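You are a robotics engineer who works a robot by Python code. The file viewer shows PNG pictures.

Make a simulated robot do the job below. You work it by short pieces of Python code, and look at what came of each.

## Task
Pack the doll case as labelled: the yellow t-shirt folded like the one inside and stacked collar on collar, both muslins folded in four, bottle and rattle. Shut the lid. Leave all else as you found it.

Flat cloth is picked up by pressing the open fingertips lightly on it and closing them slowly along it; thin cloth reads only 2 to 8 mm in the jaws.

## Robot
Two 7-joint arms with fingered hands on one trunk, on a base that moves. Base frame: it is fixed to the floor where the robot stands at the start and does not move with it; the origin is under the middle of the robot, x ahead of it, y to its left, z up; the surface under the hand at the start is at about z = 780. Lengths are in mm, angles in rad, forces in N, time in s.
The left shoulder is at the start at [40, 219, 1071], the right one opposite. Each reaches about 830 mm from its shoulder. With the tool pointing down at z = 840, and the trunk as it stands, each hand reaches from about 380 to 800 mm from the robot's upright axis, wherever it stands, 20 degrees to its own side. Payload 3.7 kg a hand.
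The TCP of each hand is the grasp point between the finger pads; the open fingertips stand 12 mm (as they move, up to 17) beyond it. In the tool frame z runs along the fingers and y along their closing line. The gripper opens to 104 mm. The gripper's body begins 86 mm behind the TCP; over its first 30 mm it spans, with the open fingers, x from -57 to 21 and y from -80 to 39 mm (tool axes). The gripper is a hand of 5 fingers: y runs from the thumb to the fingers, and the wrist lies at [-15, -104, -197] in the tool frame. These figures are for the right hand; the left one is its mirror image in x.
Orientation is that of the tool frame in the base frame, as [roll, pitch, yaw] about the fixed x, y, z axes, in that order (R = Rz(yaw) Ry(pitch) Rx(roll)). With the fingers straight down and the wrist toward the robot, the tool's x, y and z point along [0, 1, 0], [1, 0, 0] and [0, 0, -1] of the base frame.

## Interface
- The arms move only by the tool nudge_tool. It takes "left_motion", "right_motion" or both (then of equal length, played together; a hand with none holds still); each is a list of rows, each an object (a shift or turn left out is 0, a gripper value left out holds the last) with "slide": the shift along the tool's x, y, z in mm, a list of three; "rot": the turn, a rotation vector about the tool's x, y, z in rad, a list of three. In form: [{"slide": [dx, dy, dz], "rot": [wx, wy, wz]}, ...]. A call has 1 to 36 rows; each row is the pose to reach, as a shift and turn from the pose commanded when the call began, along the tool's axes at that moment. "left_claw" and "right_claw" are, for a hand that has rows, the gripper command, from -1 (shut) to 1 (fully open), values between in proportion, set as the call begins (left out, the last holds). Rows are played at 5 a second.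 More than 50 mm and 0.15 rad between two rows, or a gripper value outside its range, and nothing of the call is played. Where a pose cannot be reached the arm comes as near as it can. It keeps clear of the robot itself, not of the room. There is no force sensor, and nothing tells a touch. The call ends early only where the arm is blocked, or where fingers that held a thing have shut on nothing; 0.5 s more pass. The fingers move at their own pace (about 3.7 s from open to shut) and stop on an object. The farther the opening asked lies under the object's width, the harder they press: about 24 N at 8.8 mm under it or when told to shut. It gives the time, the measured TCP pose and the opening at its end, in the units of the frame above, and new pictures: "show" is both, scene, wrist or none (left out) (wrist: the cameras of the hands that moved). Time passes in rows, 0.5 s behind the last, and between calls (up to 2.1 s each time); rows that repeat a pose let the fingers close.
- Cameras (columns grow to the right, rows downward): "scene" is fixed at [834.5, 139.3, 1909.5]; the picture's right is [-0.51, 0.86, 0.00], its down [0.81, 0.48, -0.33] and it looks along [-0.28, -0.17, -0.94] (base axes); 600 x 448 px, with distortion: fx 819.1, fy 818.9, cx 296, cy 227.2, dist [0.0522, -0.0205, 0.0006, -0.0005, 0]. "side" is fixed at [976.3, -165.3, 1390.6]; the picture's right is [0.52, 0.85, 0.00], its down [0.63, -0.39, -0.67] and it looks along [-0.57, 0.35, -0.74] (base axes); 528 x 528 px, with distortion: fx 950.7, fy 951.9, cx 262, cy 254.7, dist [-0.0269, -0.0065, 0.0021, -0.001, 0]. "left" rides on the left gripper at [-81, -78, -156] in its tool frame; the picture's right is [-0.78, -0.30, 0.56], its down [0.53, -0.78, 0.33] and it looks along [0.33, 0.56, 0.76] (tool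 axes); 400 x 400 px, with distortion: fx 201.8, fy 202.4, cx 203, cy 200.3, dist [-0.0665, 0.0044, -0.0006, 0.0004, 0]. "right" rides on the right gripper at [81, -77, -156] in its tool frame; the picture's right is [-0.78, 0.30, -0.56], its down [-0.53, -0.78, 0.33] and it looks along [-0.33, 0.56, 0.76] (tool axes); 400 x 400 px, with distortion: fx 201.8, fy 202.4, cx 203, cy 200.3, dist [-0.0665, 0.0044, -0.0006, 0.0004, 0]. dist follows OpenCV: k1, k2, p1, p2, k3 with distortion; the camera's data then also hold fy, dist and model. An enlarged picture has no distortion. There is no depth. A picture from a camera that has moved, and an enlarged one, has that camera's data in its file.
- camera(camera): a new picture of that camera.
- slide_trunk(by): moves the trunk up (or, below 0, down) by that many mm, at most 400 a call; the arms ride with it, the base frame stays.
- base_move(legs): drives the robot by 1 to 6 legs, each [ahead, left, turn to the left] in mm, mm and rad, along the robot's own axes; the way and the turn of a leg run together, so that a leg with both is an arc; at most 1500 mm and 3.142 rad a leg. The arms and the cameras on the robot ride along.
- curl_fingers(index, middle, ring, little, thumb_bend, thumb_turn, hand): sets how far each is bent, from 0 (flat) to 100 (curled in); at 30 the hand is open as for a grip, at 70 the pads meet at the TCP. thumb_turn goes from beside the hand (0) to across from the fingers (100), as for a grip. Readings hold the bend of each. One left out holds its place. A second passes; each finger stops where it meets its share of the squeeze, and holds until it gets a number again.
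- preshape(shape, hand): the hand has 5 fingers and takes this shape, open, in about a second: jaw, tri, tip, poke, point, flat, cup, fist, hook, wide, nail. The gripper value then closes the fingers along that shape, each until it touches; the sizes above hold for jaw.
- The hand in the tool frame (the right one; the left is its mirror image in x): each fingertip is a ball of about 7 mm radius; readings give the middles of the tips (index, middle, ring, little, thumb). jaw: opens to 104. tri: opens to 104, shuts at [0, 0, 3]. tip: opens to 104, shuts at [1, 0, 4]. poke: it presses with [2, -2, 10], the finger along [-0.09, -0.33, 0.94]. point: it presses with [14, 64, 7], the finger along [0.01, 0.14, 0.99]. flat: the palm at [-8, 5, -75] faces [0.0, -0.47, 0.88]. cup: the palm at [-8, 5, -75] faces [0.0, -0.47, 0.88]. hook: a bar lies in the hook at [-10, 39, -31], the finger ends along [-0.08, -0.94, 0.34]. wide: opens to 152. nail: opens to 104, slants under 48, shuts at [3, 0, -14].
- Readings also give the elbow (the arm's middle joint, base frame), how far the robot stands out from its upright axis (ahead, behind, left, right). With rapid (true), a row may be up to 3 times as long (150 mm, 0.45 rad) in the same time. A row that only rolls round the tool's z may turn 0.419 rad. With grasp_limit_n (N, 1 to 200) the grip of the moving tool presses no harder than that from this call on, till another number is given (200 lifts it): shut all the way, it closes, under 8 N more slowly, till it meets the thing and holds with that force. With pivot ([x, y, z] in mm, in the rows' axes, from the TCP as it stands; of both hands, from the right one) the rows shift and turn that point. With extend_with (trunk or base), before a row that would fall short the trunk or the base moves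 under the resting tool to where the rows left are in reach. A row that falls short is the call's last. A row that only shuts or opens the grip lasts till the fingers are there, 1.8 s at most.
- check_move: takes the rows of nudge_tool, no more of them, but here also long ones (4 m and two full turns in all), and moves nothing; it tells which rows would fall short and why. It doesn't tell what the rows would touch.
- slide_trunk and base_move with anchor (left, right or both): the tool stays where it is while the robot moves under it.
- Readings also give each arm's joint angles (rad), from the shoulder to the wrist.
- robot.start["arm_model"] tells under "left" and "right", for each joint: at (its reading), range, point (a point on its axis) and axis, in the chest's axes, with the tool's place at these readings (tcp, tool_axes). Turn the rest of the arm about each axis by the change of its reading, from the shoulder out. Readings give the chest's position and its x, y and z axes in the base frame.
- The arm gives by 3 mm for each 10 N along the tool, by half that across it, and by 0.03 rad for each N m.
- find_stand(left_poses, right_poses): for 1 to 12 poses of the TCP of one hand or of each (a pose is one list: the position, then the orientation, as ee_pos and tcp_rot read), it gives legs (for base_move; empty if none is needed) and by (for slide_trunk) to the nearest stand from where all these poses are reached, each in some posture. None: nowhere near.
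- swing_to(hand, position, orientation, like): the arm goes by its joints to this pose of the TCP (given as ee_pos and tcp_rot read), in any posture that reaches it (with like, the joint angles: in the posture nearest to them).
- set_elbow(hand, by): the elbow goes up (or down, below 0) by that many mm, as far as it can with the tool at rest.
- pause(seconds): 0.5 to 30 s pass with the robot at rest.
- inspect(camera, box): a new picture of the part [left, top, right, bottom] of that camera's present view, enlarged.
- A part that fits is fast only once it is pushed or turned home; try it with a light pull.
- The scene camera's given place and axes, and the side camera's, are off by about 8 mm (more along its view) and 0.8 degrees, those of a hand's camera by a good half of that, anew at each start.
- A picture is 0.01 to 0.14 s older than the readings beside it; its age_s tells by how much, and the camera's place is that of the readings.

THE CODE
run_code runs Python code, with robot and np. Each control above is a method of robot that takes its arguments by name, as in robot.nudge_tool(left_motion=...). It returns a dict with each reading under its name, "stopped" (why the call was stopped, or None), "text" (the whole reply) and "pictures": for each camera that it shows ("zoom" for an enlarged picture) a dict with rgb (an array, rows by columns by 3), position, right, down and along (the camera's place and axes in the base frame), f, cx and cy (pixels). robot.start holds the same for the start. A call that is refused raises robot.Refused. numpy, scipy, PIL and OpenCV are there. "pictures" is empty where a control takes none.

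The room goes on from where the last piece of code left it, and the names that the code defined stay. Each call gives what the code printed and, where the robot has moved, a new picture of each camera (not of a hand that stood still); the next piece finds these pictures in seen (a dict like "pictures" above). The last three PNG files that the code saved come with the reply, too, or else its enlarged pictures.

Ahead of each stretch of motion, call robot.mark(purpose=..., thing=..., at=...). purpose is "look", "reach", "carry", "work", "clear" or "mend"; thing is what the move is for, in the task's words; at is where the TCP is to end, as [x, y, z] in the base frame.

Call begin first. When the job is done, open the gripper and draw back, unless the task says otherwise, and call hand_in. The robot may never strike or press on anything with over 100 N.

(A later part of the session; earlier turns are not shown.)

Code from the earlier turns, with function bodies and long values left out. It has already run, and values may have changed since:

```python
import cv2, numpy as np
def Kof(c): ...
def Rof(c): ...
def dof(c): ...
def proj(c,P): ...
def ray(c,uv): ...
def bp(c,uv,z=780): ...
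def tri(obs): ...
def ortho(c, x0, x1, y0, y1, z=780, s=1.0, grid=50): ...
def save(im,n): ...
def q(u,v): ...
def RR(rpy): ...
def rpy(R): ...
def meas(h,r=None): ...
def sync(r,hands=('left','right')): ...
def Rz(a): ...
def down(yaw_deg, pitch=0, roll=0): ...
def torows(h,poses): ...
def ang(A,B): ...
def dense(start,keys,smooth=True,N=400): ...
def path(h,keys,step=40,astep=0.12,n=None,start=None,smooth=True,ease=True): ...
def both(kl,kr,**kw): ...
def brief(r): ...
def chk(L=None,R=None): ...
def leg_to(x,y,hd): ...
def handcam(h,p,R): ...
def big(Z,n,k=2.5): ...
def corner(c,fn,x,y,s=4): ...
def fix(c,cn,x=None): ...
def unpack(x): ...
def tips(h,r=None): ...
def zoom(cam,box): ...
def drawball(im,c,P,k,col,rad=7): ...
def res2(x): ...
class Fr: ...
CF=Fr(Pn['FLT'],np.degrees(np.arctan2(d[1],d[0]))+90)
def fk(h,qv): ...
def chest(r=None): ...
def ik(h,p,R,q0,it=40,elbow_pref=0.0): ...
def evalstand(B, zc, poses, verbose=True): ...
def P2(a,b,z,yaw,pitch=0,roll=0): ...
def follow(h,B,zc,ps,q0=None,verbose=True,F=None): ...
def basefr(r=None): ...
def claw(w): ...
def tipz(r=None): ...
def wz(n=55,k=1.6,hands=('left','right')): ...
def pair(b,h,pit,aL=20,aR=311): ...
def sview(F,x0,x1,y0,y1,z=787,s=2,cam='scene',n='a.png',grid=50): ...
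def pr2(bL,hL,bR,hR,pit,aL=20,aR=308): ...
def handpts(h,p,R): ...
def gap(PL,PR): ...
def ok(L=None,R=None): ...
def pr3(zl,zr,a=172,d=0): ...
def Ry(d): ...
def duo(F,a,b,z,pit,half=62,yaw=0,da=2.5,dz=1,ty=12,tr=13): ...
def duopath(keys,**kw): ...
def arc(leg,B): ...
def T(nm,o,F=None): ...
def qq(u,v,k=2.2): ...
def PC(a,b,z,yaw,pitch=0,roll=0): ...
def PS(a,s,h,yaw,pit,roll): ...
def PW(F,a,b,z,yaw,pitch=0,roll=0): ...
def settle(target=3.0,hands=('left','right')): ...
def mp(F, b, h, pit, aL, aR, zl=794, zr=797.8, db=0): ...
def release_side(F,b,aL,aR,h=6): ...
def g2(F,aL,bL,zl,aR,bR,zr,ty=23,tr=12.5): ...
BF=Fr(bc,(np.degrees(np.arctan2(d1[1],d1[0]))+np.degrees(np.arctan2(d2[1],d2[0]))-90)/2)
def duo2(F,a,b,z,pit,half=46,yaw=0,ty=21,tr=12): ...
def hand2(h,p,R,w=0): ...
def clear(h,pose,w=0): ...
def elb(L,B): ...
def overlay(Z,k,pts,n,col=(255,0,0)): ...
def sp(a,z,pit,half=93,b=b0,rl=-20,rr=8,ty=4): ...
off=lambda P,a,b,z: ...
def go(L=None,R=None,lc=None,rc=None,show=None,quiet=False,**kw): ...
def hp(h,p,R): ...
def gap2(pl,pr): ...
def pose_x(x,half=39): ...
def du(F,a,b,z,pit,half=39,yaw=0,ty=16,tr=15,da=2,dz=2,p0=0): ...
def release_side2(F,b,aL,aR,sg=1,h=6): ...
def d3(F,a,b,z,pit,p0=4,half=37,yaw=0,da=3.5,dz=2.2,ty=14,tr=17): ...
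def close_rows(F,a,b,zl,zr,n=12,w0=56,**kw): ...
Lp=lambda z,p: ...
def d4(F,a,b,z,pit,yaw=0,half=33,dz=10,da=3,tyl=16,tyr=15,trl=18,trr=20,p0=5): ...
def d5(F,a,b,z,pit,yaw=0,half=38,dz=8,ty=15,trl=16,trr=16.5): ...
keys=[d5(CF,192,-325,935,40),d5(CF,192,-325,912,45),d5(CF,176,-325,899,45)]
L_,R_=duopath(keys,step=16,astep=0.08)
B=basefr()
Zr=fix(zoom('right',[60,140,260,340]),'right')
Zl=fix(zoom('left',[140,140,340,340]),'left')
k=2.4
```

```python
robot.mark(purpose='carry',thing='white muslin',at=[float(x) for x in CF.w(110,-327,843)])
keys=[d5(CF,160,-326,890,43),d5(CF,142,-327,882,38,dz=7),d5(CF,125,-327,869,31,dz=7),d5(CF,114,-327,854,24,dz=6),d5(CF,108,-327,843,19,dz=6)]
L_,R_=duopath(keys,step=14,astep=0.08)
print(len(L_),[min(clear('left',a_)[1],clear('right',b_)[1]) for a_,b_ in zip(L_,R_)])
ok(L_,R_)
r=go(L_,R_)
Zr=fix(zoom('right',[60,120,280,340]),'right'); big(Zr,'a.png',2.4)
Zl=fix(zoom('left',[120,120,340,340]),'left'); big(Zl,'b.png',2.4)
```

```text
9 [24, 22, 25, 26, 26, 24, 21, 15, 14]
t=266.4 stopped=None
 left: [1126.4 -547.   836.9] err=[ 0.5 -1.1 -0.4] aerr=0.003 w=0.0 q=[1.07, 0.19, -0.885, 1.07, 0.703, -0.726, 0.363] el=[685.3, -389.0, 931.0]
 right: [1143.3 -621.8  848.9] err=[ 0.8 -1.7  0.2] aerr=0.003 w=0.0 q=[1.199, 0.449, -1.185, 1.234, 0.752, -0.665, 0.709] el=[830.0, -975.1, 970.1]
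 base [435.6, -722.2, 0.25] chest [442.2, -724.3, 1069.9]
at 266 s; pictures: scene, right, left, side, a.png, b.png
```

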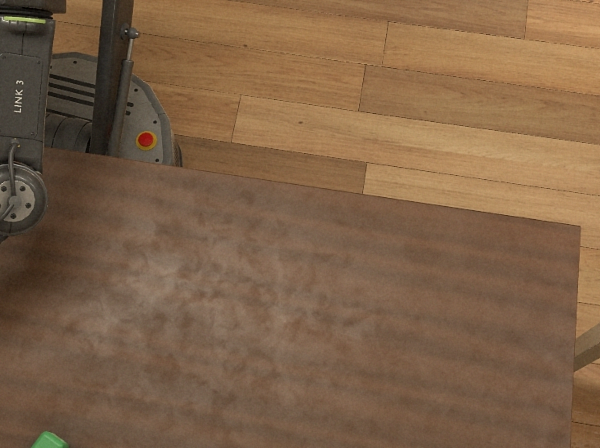

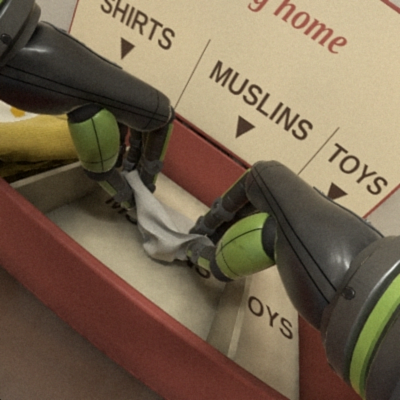

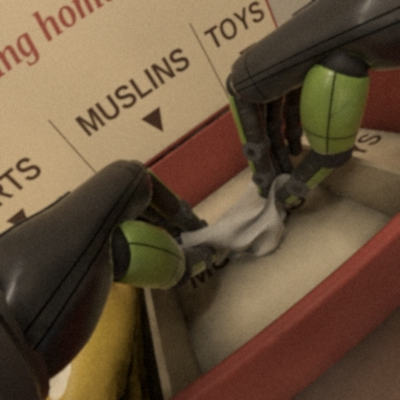

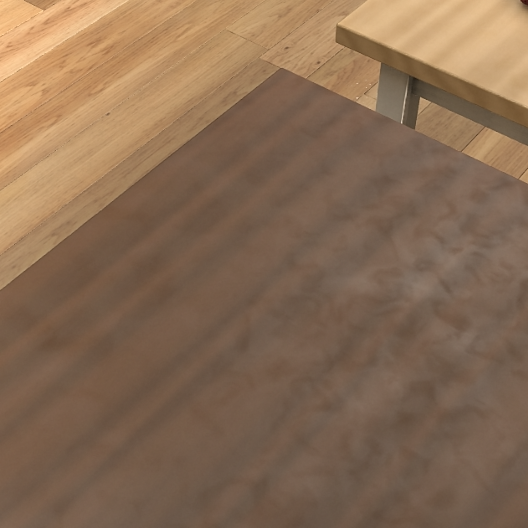

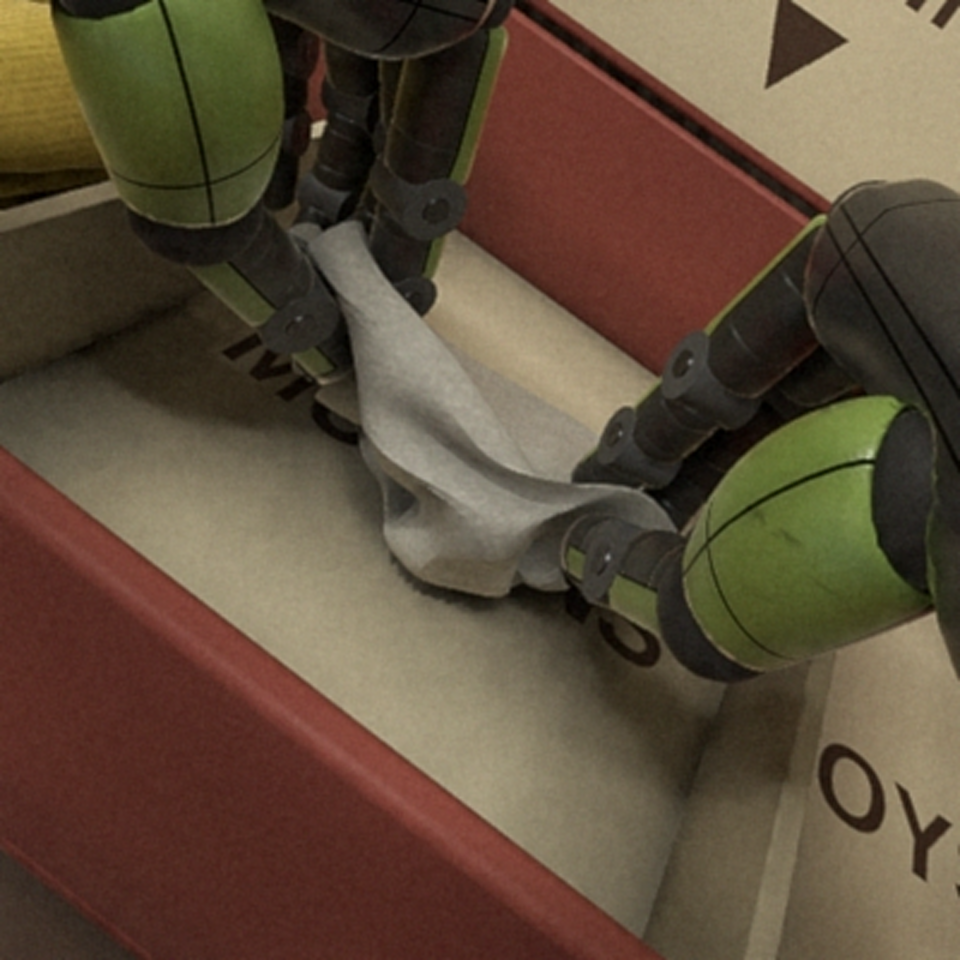

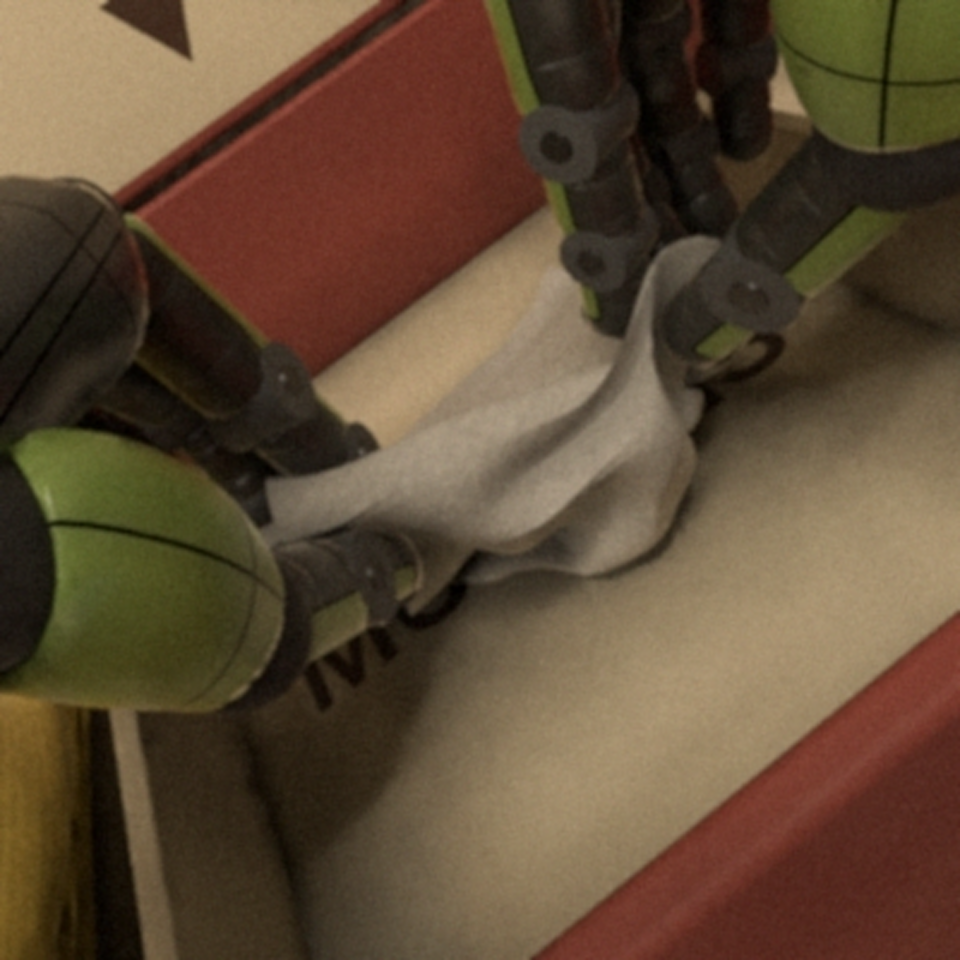

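```python
keys=[d5(CF,100,-327,835,14,dz=6),d5(CF,94,-327,829,9,dz=5)]
L_,R_=duopath(keys,n=3)
rel=[d5(CF,a_,-327,z_,p,dz=5,half=hf) for a_,z_,p,hf in ((93,829,9,38),(92,831,9,38),(90,836,9,38),(86,844,10,38.5),(80,856,10,39),(73,872,10,40),(66,892,10,42),(60,915,10,45),(55,935,10,48))]
print([(clear('left',a_),clear('right',b_)) for a_,b_ in zip(L_,R_)]); print([(clear('left',k_[0],w)[1],clear('right',k_[1],w)[1]) for k_,w in zip(rel,(6,12,18,24,28,28,28,28,28))])
ok(L_,R_)
r=go(L_,R_,quiet=True)
robot.mark(purpose='clear',thing='white muslin',at=[float(x) for x in rel[-1][0][0]])
L_=[k_[0] for k_ in rel]; R_=[k_[1] for k_ in rel]; ok(L_,R_)
r=go(L_,R_,lc=claw(28),rc=claw(28))
Zr=fix(zoom('right',[100,160,280,340]),'right'); big(Zr,'a.png',2.4)
Zl=fix(zoom('left',[140,160,320,340]),'left'); big(Zl,'b.png',2.4)
```

```text
Traceback (most recent call last):
  File "code123", line 2, in <module>
    L_,R_=duopath(keys,n=3)
          ~~~~~~~^^^^^^^^^^
  File "code37", line 7, in duopath
    def duopath(keys,**kw): return both([k[0] for k in keys],[k[1] for k in keys],**kw)
                                   ~~~~^^^^^^^^^^^^^^^^^^^^^^^^^^^^^^^^^^^^^^^^^^^^^^^^
  File "code7", line 41, in both
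    return path('left',kl,n=n,**kw),path('right',kr,n=n,**kw)
           ~~~~^^^^^^^^^^^^^^^^^^^^
TypeError: path() got multiple values for keyword argument 'n'
at 266 s; pictures: none, as the robot has not moved
```

```python
L_,R_=duopath(keys,step=8,astep=0.07)
rel=[d5(CF,a_,-327,z_,p,dz=5,half=hf) for a_,z_,p,hf in ((93,829,9,38),(92,831,9,38),(90,836,9,38),(86,844,10,38.5),(80,856,10,39),(73,872,10,40),(66,892,10,42),(60,915,10,45),(55,935,10,48))]
c1=[(clear('left',a_),clear('right',b_)) for a_,b_ in zip(L_,R_)]; c2=[(clear('left',k_[0],w),clear('right',k_[1],w)) for k_,w in zip(rel,(6,12,18,24,28,28,28,28,28))]
print(c1); print(c2)
assert min(x[1] for c in c1+c2 for x in c)>=4
ok(L_,R_)
r=go(L_,R_,quiet=True)
robot.mark(purpose='clear',thing='white muslin',at=[float(x) for x in rel[-1][0][0]])
L_=[k_[0] for k_ in rel]; R_=[k_[1] for k_ in rel]; ok(L_,R_)
r=go(L_,R_,lc=claw(28),rc=claw(28))
Zr=fix(zoom('right',[100,160,280,340]),'right'); big(Zr,'a.png',2.4)
Zl=fix(zoom('left',[140,160,320,340]),'left'); big(Zl,'b.png',2.4)
```

```text
[(('d1', 13), ('d2', 13)), (('d1', 12), ('d2', 10)), (('d1', 10), ('d2', 9)), (('d1', 9), ('d2', 8))]
[(('d1', 10), ('d2', 9)), (('front', 10), ('d2', 10)), (('front', 10), ('d2', 13)), (('front', 7), ('front', 15)), (('front', 6), ('front', 15)), (('front', 10), ('front', 20)), (('front', 17), ('front', 27)), (('front', 31), ('front', 41)), (('front', 44), ('front', 55))]
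t=270.9 stopped=None
 left: [1071.8 -547.9  929.5] err=[ 0.9 -1.5 -0.6] aerr=0.004 w=27.5 q=[1.19, 0.272, -0.824, 1.325, 0.817, -1.147, 0.487] el=[687.9, -360.9, 967.1]
 right: [1093.5 -642.4  939.8] err=[ 0.1 -2.5 -0.1] aerr=0.006 w=28.8 q=[1.382, 0.553, -1.171, 1.443, 1.014, -0.99, 0.735] el=[837.0, -1004.0, 1025.1]
 base [435.6, -722.2, 0.25] chest [441.9, -724.4, 1069.4]
at 271 s; pictures: scene, right, left, side, a.png, b.png
```

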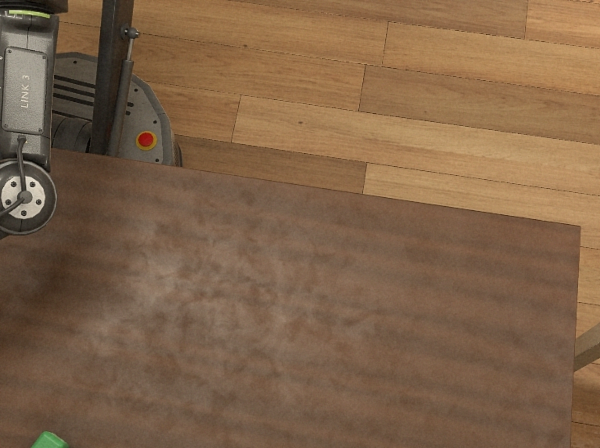

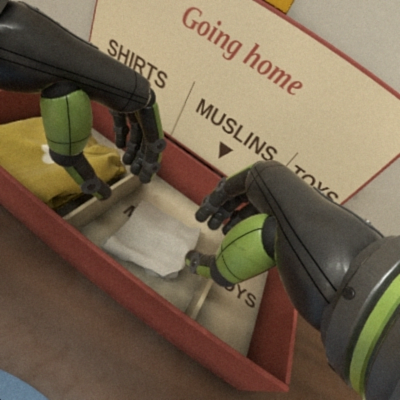

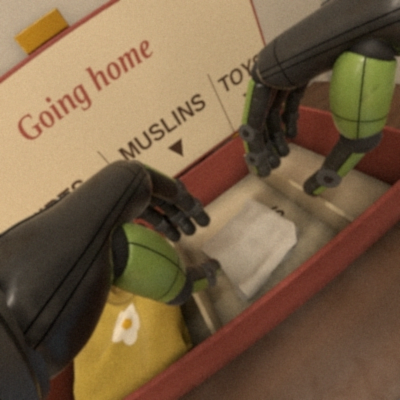

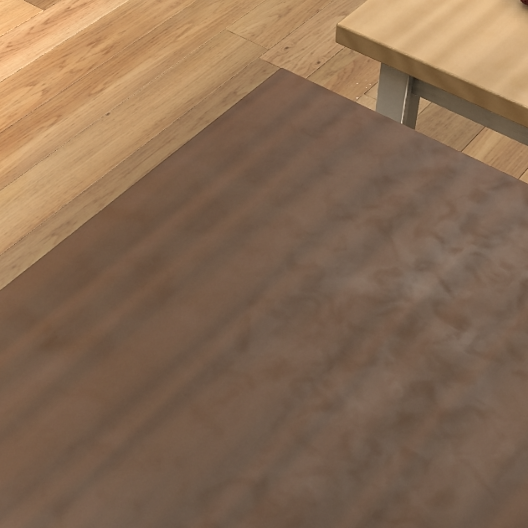

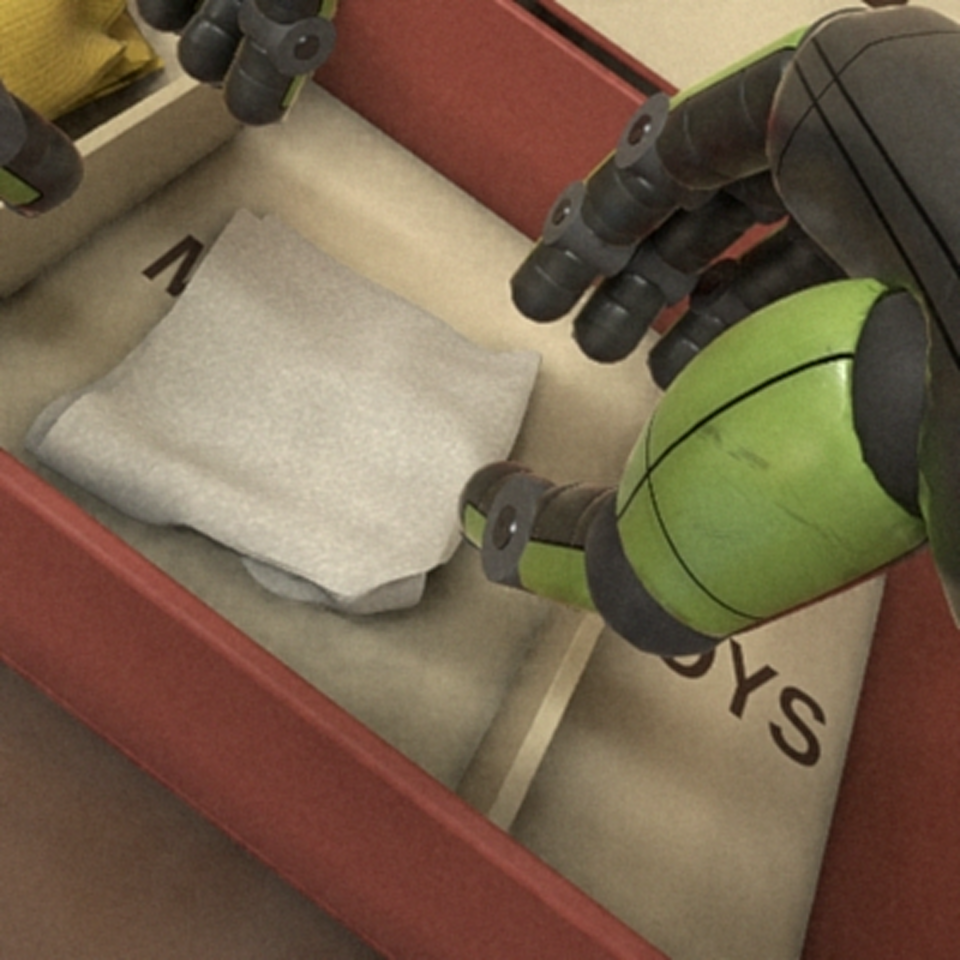

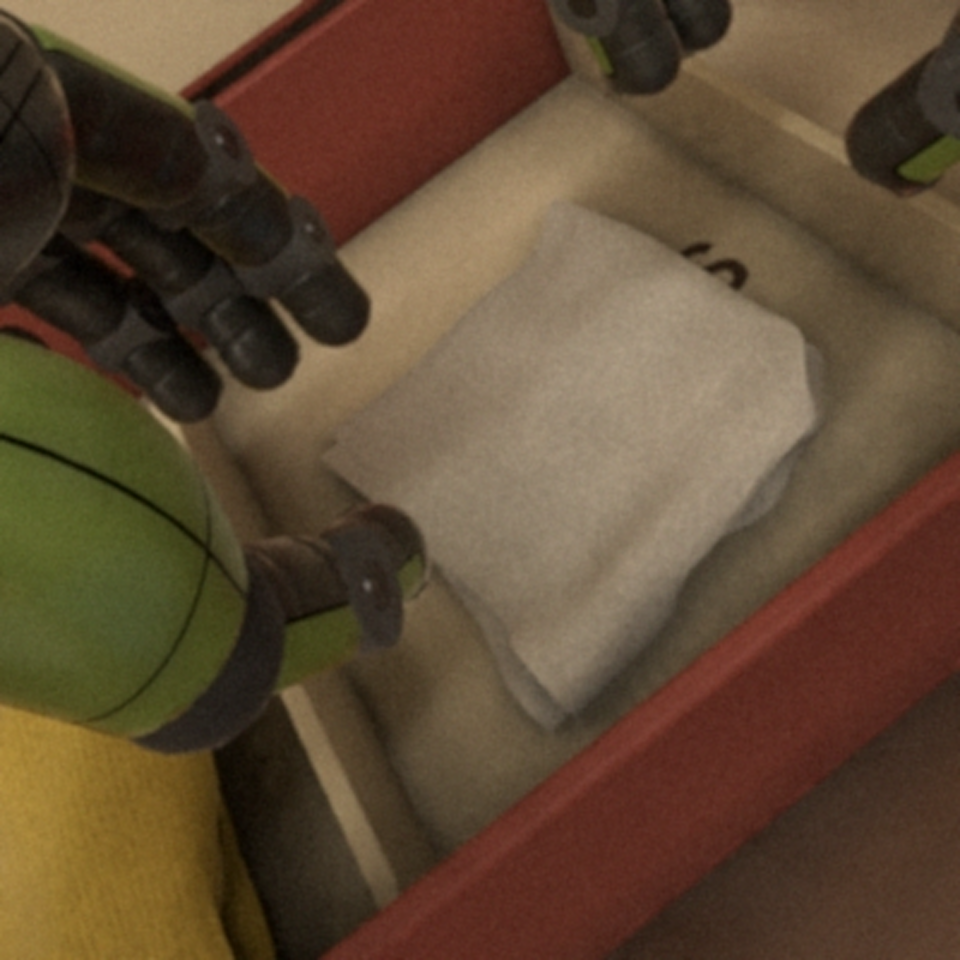

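```python
save(np.hstack([ortho(CF.cam(Zl),20,230,-430,-220,z=803,s=2.8,grid=25),ortho(CF.cam(Zr),20,230,-430,-220,z=811,s=2.8,grid=25)]),'a.png')
Zr2=fix(zoom('right',[135,240,195,300]),'right'); big(Zr2,'b.png',2.2)
Zr3=fix(zoom('right',[95,185,170,260]),'right'); big(Zr3,'c.png',2.2)
```

```text
at 271 s; pictures: a.png, b.png, c.png
```

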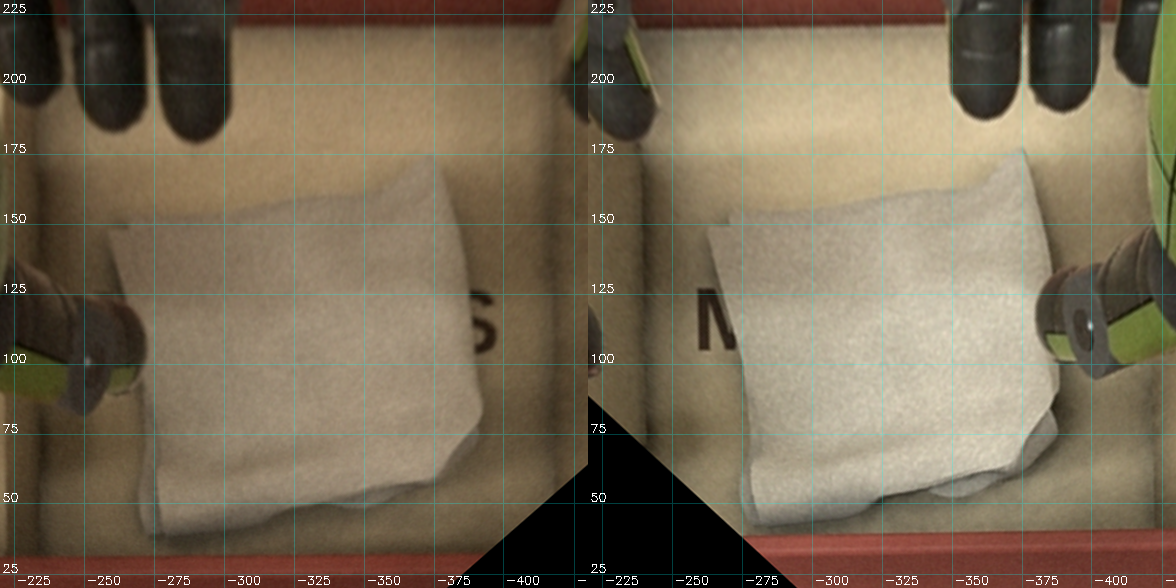

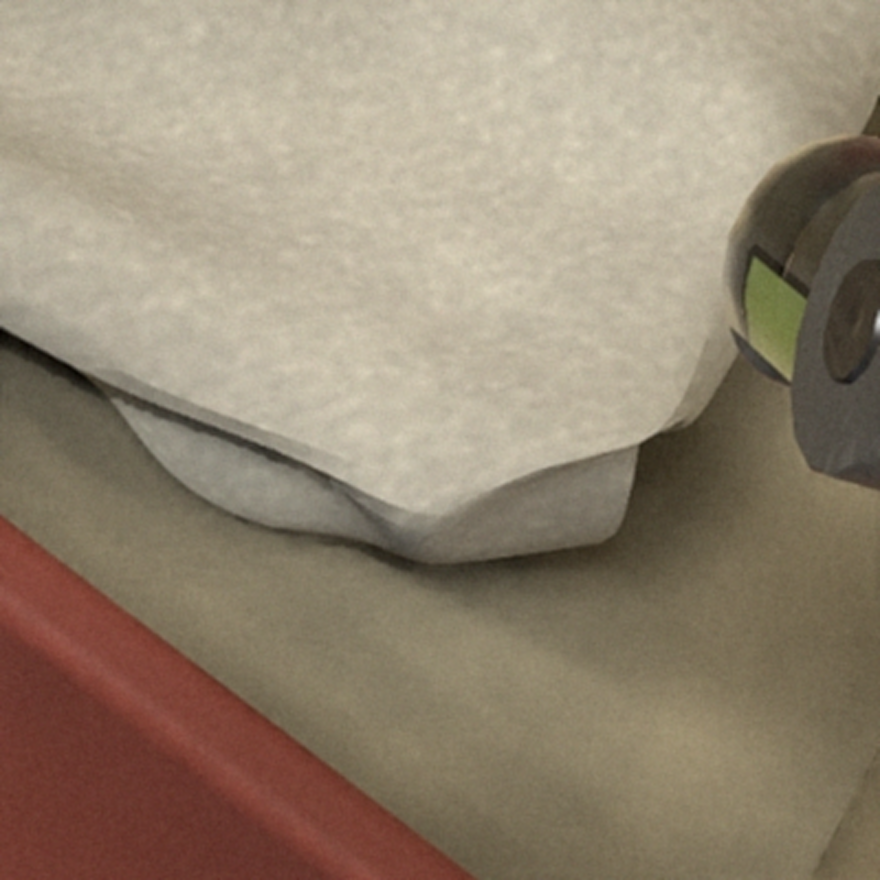

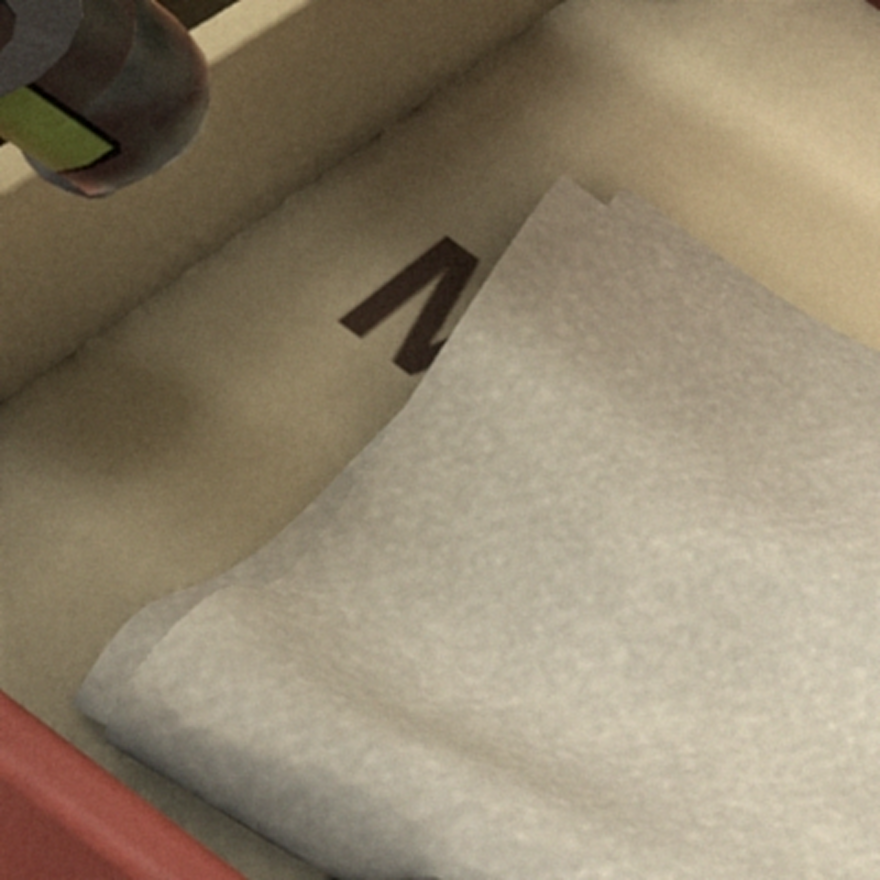

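```python
aL,aR=-103,107
robot.mark(purpose='reach',thing='blue muslin',at=[float(x) for x in BF.w(aL,0,794)])
m=mp(BF,0,48,0,aL,aR)
L_,R_=both([PW(BF,150,35,935,-35,6,-10),PW(BF,0,25,885,-66,2,-3),m[0]],[PW(BF,225,-80,945,25,8,11),PW(BF,150,-45,895,62,3,4),m[1]],step=42,astep=0.13)
print(len(L_),[round(gap2(a_,b_)[0]) for a_,b_ in zip(L_,R_)]); print([min(clear('left',a_,44)[1],clear('right',b_,44)[1]) for a_,b_ in zip(L_,R_)])
B=basefr(); ks=[m,mp(BF,0,0,0,aL,aR),mp(BF,0,122,0,aL,aR),mp(BF,135,6,20,aL,aR),mp(BF,157,34,20,aL,aR)]
follow('left',B,1069,[k_[0] for k_ in ks],F=BF); follow('right',B,1069,[k_[1] for k_ in ks],F=BF)
ok(L_,R_)
r=go(L_,R_,lc=claw(46),rc=claw(46))
cl=fix(robot.camera(camera='left')['pictures']['left'],'left'); cr=fix(robot.camera(camera='right')['pictures']['right'],'right')
save(ortho(BF.cam(cl),-175,175,-175,175,z=784,s=2.4,grid=50),'a.png'); save(ortho(BF.cam(cr),-175,175,-175,175,z=788,s=2.4,grid=50),'b.png')
```

```text
13 [44, 59, 61, 65, 70, 75, 71, 71, 77, 88, 96, 100, 104]
[38, 51, 50, 57, 50, 42, 37, 36, 41, 50, 63, 78, 85]
l [-103.    0.  842.] err 0.0 marg 0.77 reach 271 [ 1.17  0.49 -1.32  2.36  1.15 -1.24  0.32] el [306. 352. 961.] wr [ 264.   72. 1039.]
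l [-103.    0.  794.] err 0.0 marg 0.85 reach 280 [ 1.07  0.52 -1.41  2.32  1.02 -1.16  0.27] el [290. 359. 936.] wr [264.  72. 991.]
l [-103.    0.  916.] err 0.0 marg 0.80 reach 272 [ 1.46  0.49 -1.28  2.35  1.42 -1.21  0.41] el [ 327.  350. 1042.] wr [ 264.   72. 1113.]
l [-103.  135.  800.] err 0.0 marg 1.20 reach 244 [ 0.79  1.33 -1.29  2.46  1.66 -0.51 -0.71] el [ 110.  522. 1006.] wr [244. 268. 950.]
l [-103.  157.  828.] err 0.0 marg 0.99 reach 235 [ 0.75  1.44 -1.16  2.49  1.88 -0.57 -0.84] el [  85.  531. 1032.] wr [242. 289. 978.]
r [107.  -0. 846.] err 0.0 marg 0.74 reach 467 [ 1.26  0.47 -1.21  1.53  1.69 -1.27 -0.7 ] el [ 319. -345.  989.] wr [ 493. -115. 1043.]
r [107.  -0. 798.] err 0.0 marg 0.79 reach 472 [ 1.17  0.46 -1.22  1.51  1.63 -1.22 -0.76] el [ 311. -343.  963.] wr [ 493. -115.  995.]
r [107.  -0. 920.] err 0.0 marg 0.65 reach 469 [ 1.41  0.46 -1.17  1.53  1.79 -1.36 -0.63] el [ 329. -342. 1030.] wr [ 493. -115. 1117.]
r [107. 135. 804.] err 0.0 marg 0.32 reach 537 [ 1.41 -0.08 -1.48  1.13  1.52 -1.33 -0.48] el [ 349. -174. 1021.] wr [ 473.   93. 1025.]
r [107. 157. 832.] err 0.0 marg 0.25 reach 546 [ 1.47 -0.15 -1.47  1.06  1.56 -1.36 -0.47] el [ 347. -152. 1040.] wr [ 471.  114. 1053.]
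t=274.6 stopped=None
 left: [ 697.6 -691.1  842.6] err=[ 0.1 -1.6  0.6] aerr=0.007 w=44.2 q=[0.955, 0.421, -1.115, 2.372, 1.103, -1.449, 0.239] el=[634.1, -330.9, 905.1]
 right: [ 896.  -620.4  845.8] err=[ 1.  -2.3  0. ] aerr=0.004 w=46.1 q=[1.26, 0.471, -1.197, 1.553, 1.681, -1.272, -0.686] el=[834.9, -981.0, 988.1]
 base [435.6, -722.2, 0.25] chest [440.8, -724.6, 1069.2]
at 275 s; pictures: scene, right, left, side, a.png, b.png
```

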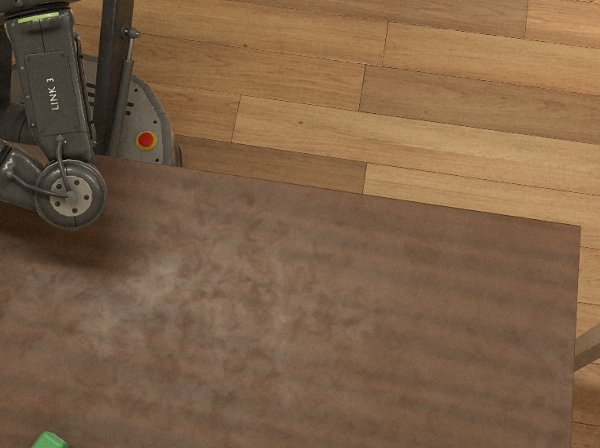

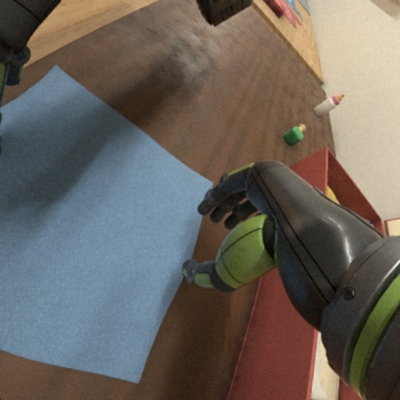

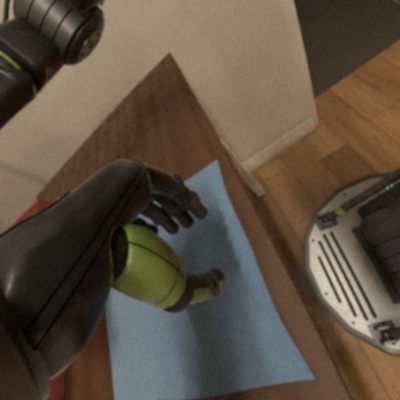

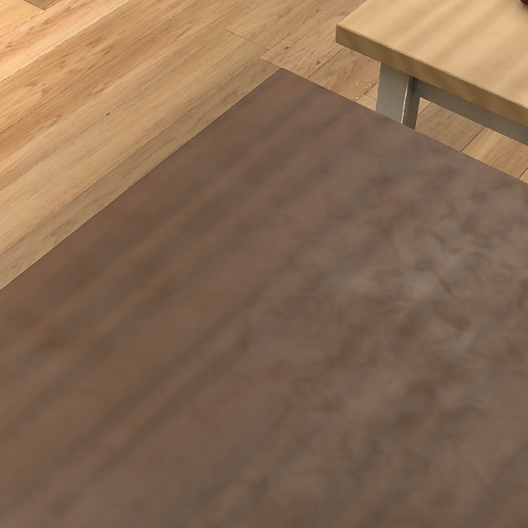

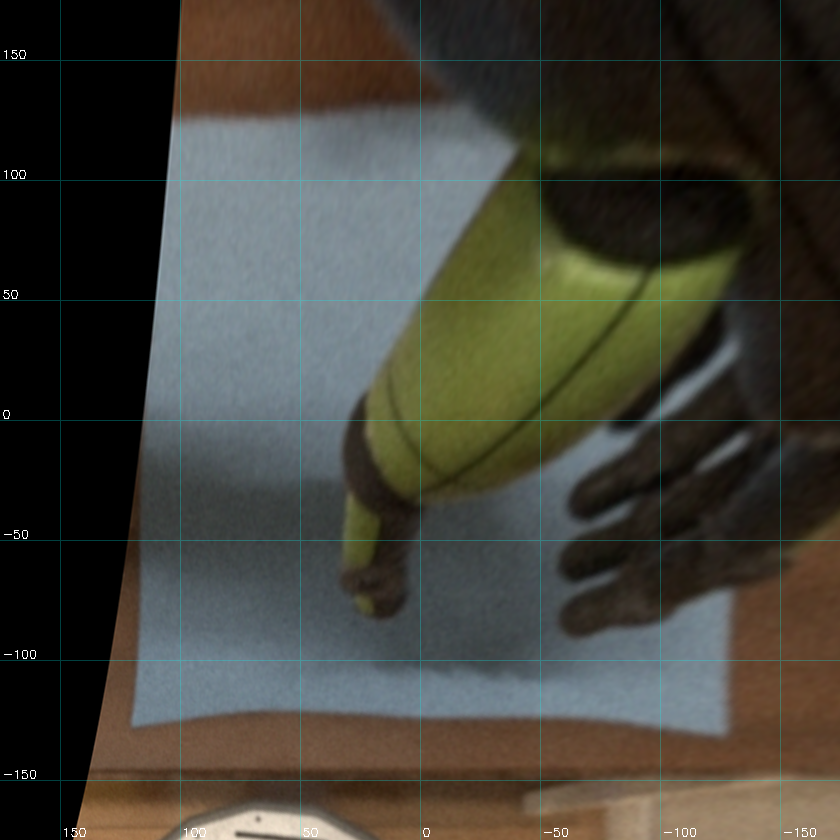

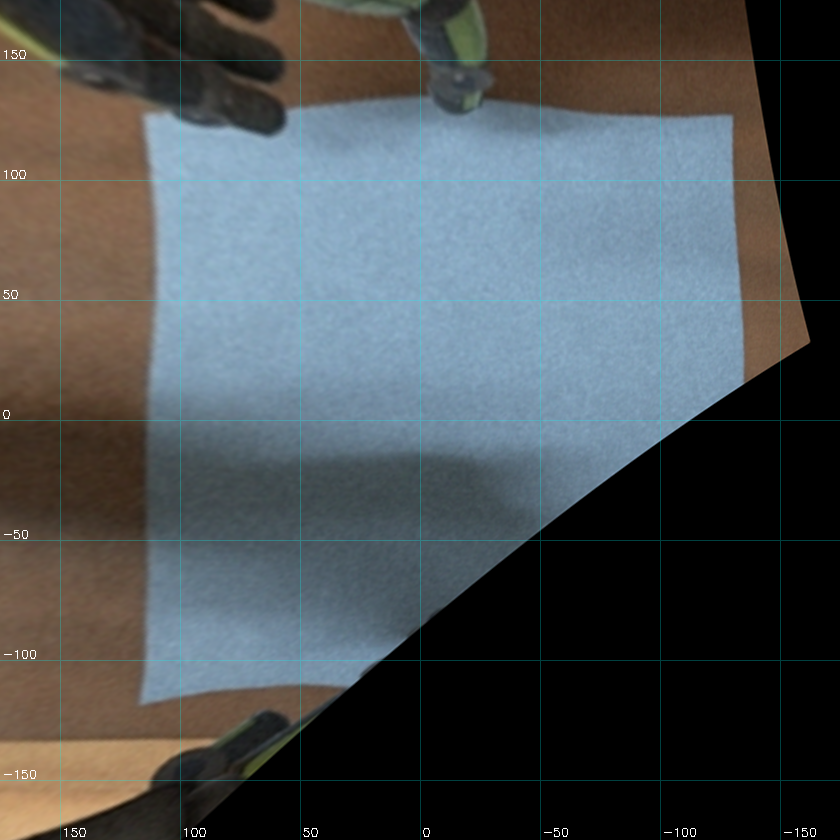

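```python
aL,aR=-104,112
g=mp(BF,-3,0,0,aL,aR,zl=791,zr=795,db=-2.5); h1=mp(BF,-3,14,0,aL,aR,db=-2.5)
L_,R_=both([h1[0],g[0]],[h1[1],g[1]],step=18)
ok(L_,R_)
r=go(L_,R_); tipz(); s=settle(2.8)
print([BF.l(t).round(0) for t in tips('left')],[BF.l(t).round(0) for t in tips('right')])
```

```text
t=275.8 stopped=None
 left: [ 697.6 -694.8  794. ] err=[ 0.  -2.1  3. ] aerr=0.007 w=44.2 q=[0.845, 0.461, -1.204, 2.33, 0.974, -1.342, 0.15] el=[607.9, -327.0, 881.9]
 right: [ 902.4 -623.1  797.3] err=[ 0.9 -1.6  2.3] aerr=0.006 w=46.1 q=[1.183, 0.471, -1.234, 1.499, 1.655, -1.204, -0.777] el=[827.8, -982.8, 966.9]
 base [435.6, -722.2, 0.25] chest [440.0, -724.8, 1070.0]
  left tips z-7 [782.4 783.5 786.2 799.  783.8] bend [52.0, 53.0, 52.0, 52.0, 54.0, 100.0] tool [[-5.4, 30.3, 4.8], [11.1, 30.3, 3.7], [0.1, -31.4, 3.0]]
  right tips z-7 [786.6 787.6 790.5 803.3 787.6] bend [53.0, 53.0, 52.0, 52.0, 53.0, 100.0] tool [[5.7, 29.9, 3.9], [-10.7, 30.3, 2.9], [0.4, -30.6, 2.5]]
left give 3.0
right give 2.3
[array([-110.,  -35.,  789.]), array([-94., -35., 790.]), array([-77., -36., 793.]), array([-61., -37., 806.]), array([-104.,   26.,  791.])] [array([107.,  23., 794.]), array([123.,  23., 795.]), array([141.,  24., 797.]), array([155.,  26., 810.]), array([112., -38., 795.])]
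at 276 s; pictures: scene, right, left, side
```

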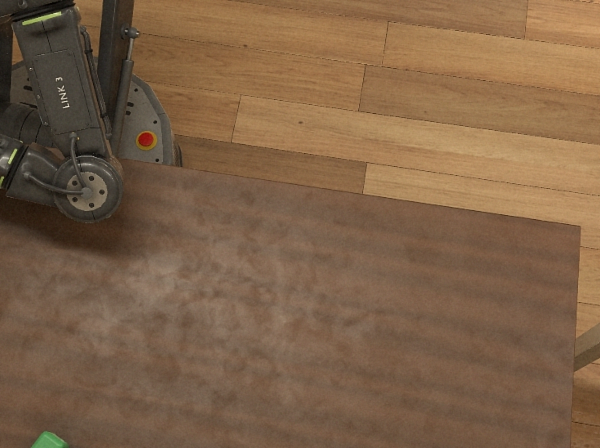

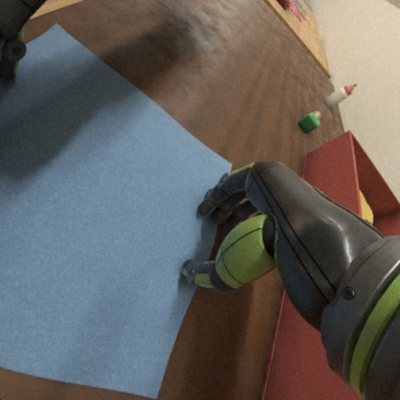

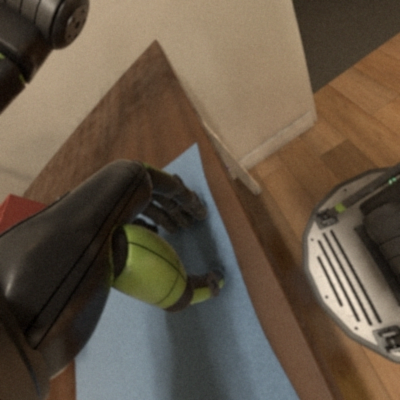

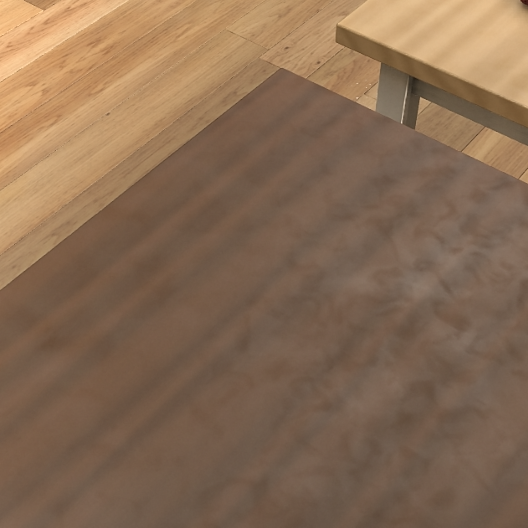

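```python
r=go([s['left']]*10,[s['right']]*10,lc=-1,rc=-1,quiet=True)
robot.mark(purpose='work',thing='blue muslin, first fold',at=[float(x) for x in BF.w(-72,127,800)])
L_,R_=duopath([mp(BF,-3,40,0,aL+3,aR+3,db=-2.5),mp(BF,-6,90,0,aL+15,aR+15,db=-2.5),mp(BF,-10,124,0,aL+33,aR+33,db=-2.5)],step=22)
ok(L_,R_)
r=go(L_,R_)
for h in('left','right'): big(robot.camera(camera=h)['pictures'][h],h+'.png',2.2)
```

```text
t=282.2 stopped=None
 left: [ 731.4 -689.5  918.3] err=[ 0.4 -1.5  0.3] aerr=0.006 w=0.0 q=[1.15, 0.34, -0.974, 2.244, 1.34, -1.536, 0.234] el=[674.2, -345.2, 956.1]
 right: [ 936.1 -618.7  921.8] err=[ 1.2 -1.8  0. ] aerr=0.003 w=0.0 q=[1.417, 0.401, -1.143, 1.346, 1.787, -1.419, -0.754] el=[847.1, -957.1, 1033.1]
 base [435.6, -722.2, 0.25] chest [441.1, -724.5, 1069.9]
at 283 s; pictures: scene, right, left, side, left.png, right.png
```

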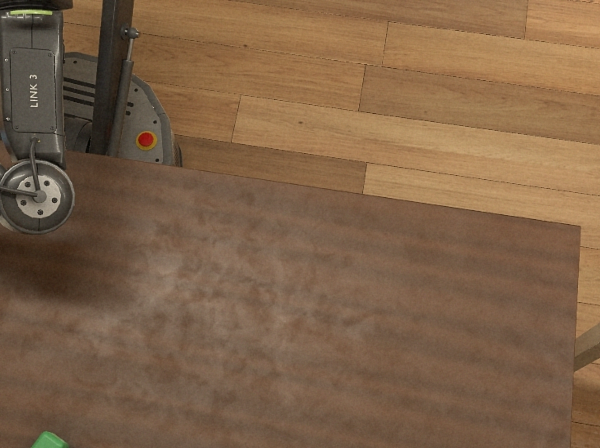

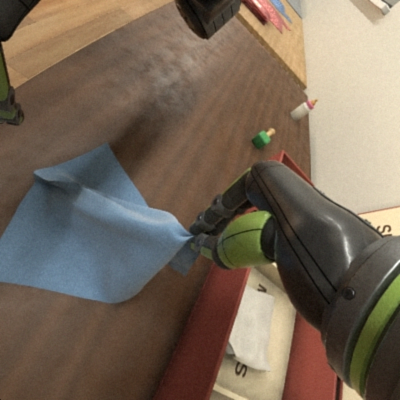

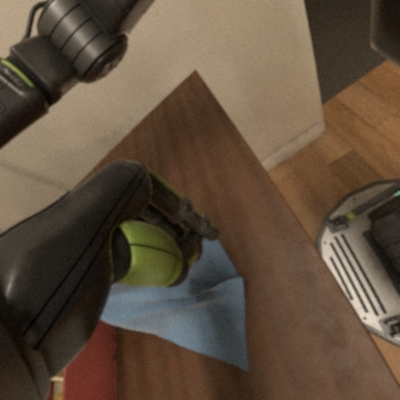

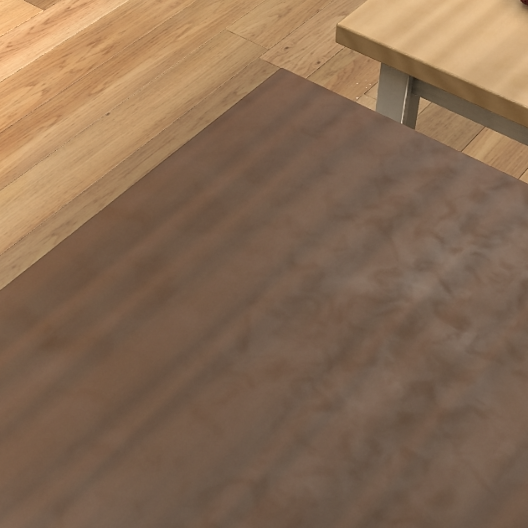

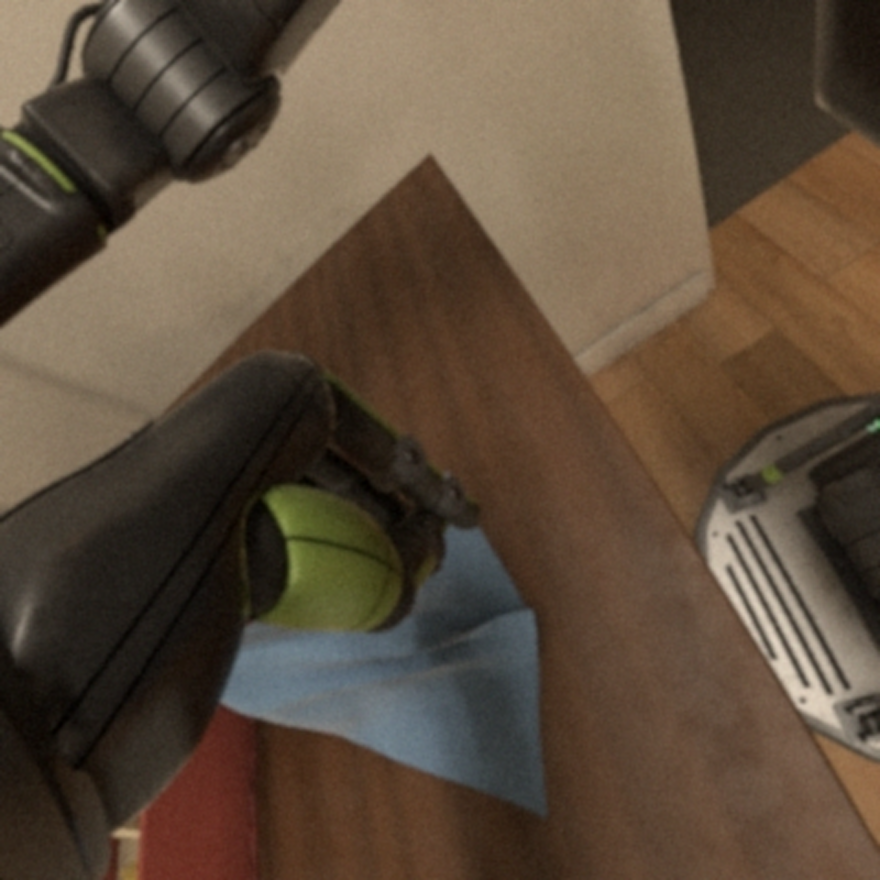

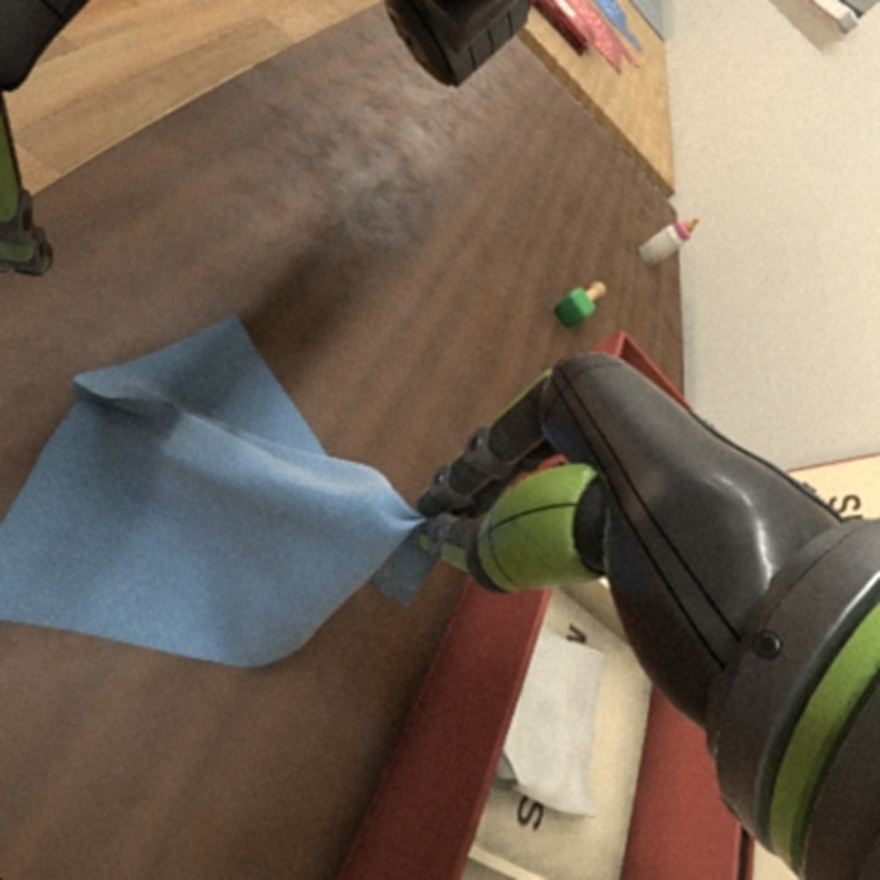

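```python
tipz()
cl=fix(robot.camera(camera='left')['pictures']['left'],'left'); cr=fix(robot.camera(camera='right')['pictures']['right'],'right')
Pn=T('ridge end',[(cr,qq(76,380)),(cl,qq(535,610))],BF)
T('near-left corner',[(cr,qq(236,316)),(cl,qq(547,815))],BF)
Zr=fix(zoom('right',[0,130,220,350]),'right'); big(Zr,'a.png',2.4)
Zr2=fix(zoom('right',[160,205,230,275]),'right'); big(Zr2,'b.png',2.0)
Zl=fix(zoom('left',[90,190,290,390]),'left'); big(Zl,'c.png',2.4)
```

```text
left tips z-7 [906.5 914.6 910.2 923.8 917.4] bend [66.0, 76.0, 71.0, 71.0, 76.0, 100.0] tool [[-8.8, 5.1, 4.8], [10.0, -6.5, -3.3], [1.8, 8.1, -6.1]]
  right tips z-7 [910.1 911.1 914.9 926.8 911.4] bend [69.0, 71.0, 72.0, 72.0, 70.0, 100.0] tool [[5.8, 4.3, 4.7], [-9.3, 3.9, 3.7], [0.1, -7.5, 3.4]]
ridge end [-39.5   4.9 782.1] [3.1 3.1]
near-left corner [  2.7 109.6 777. ] [2.2 2.2]
at 283 s; pictures: a.png, b.png, c.png
```

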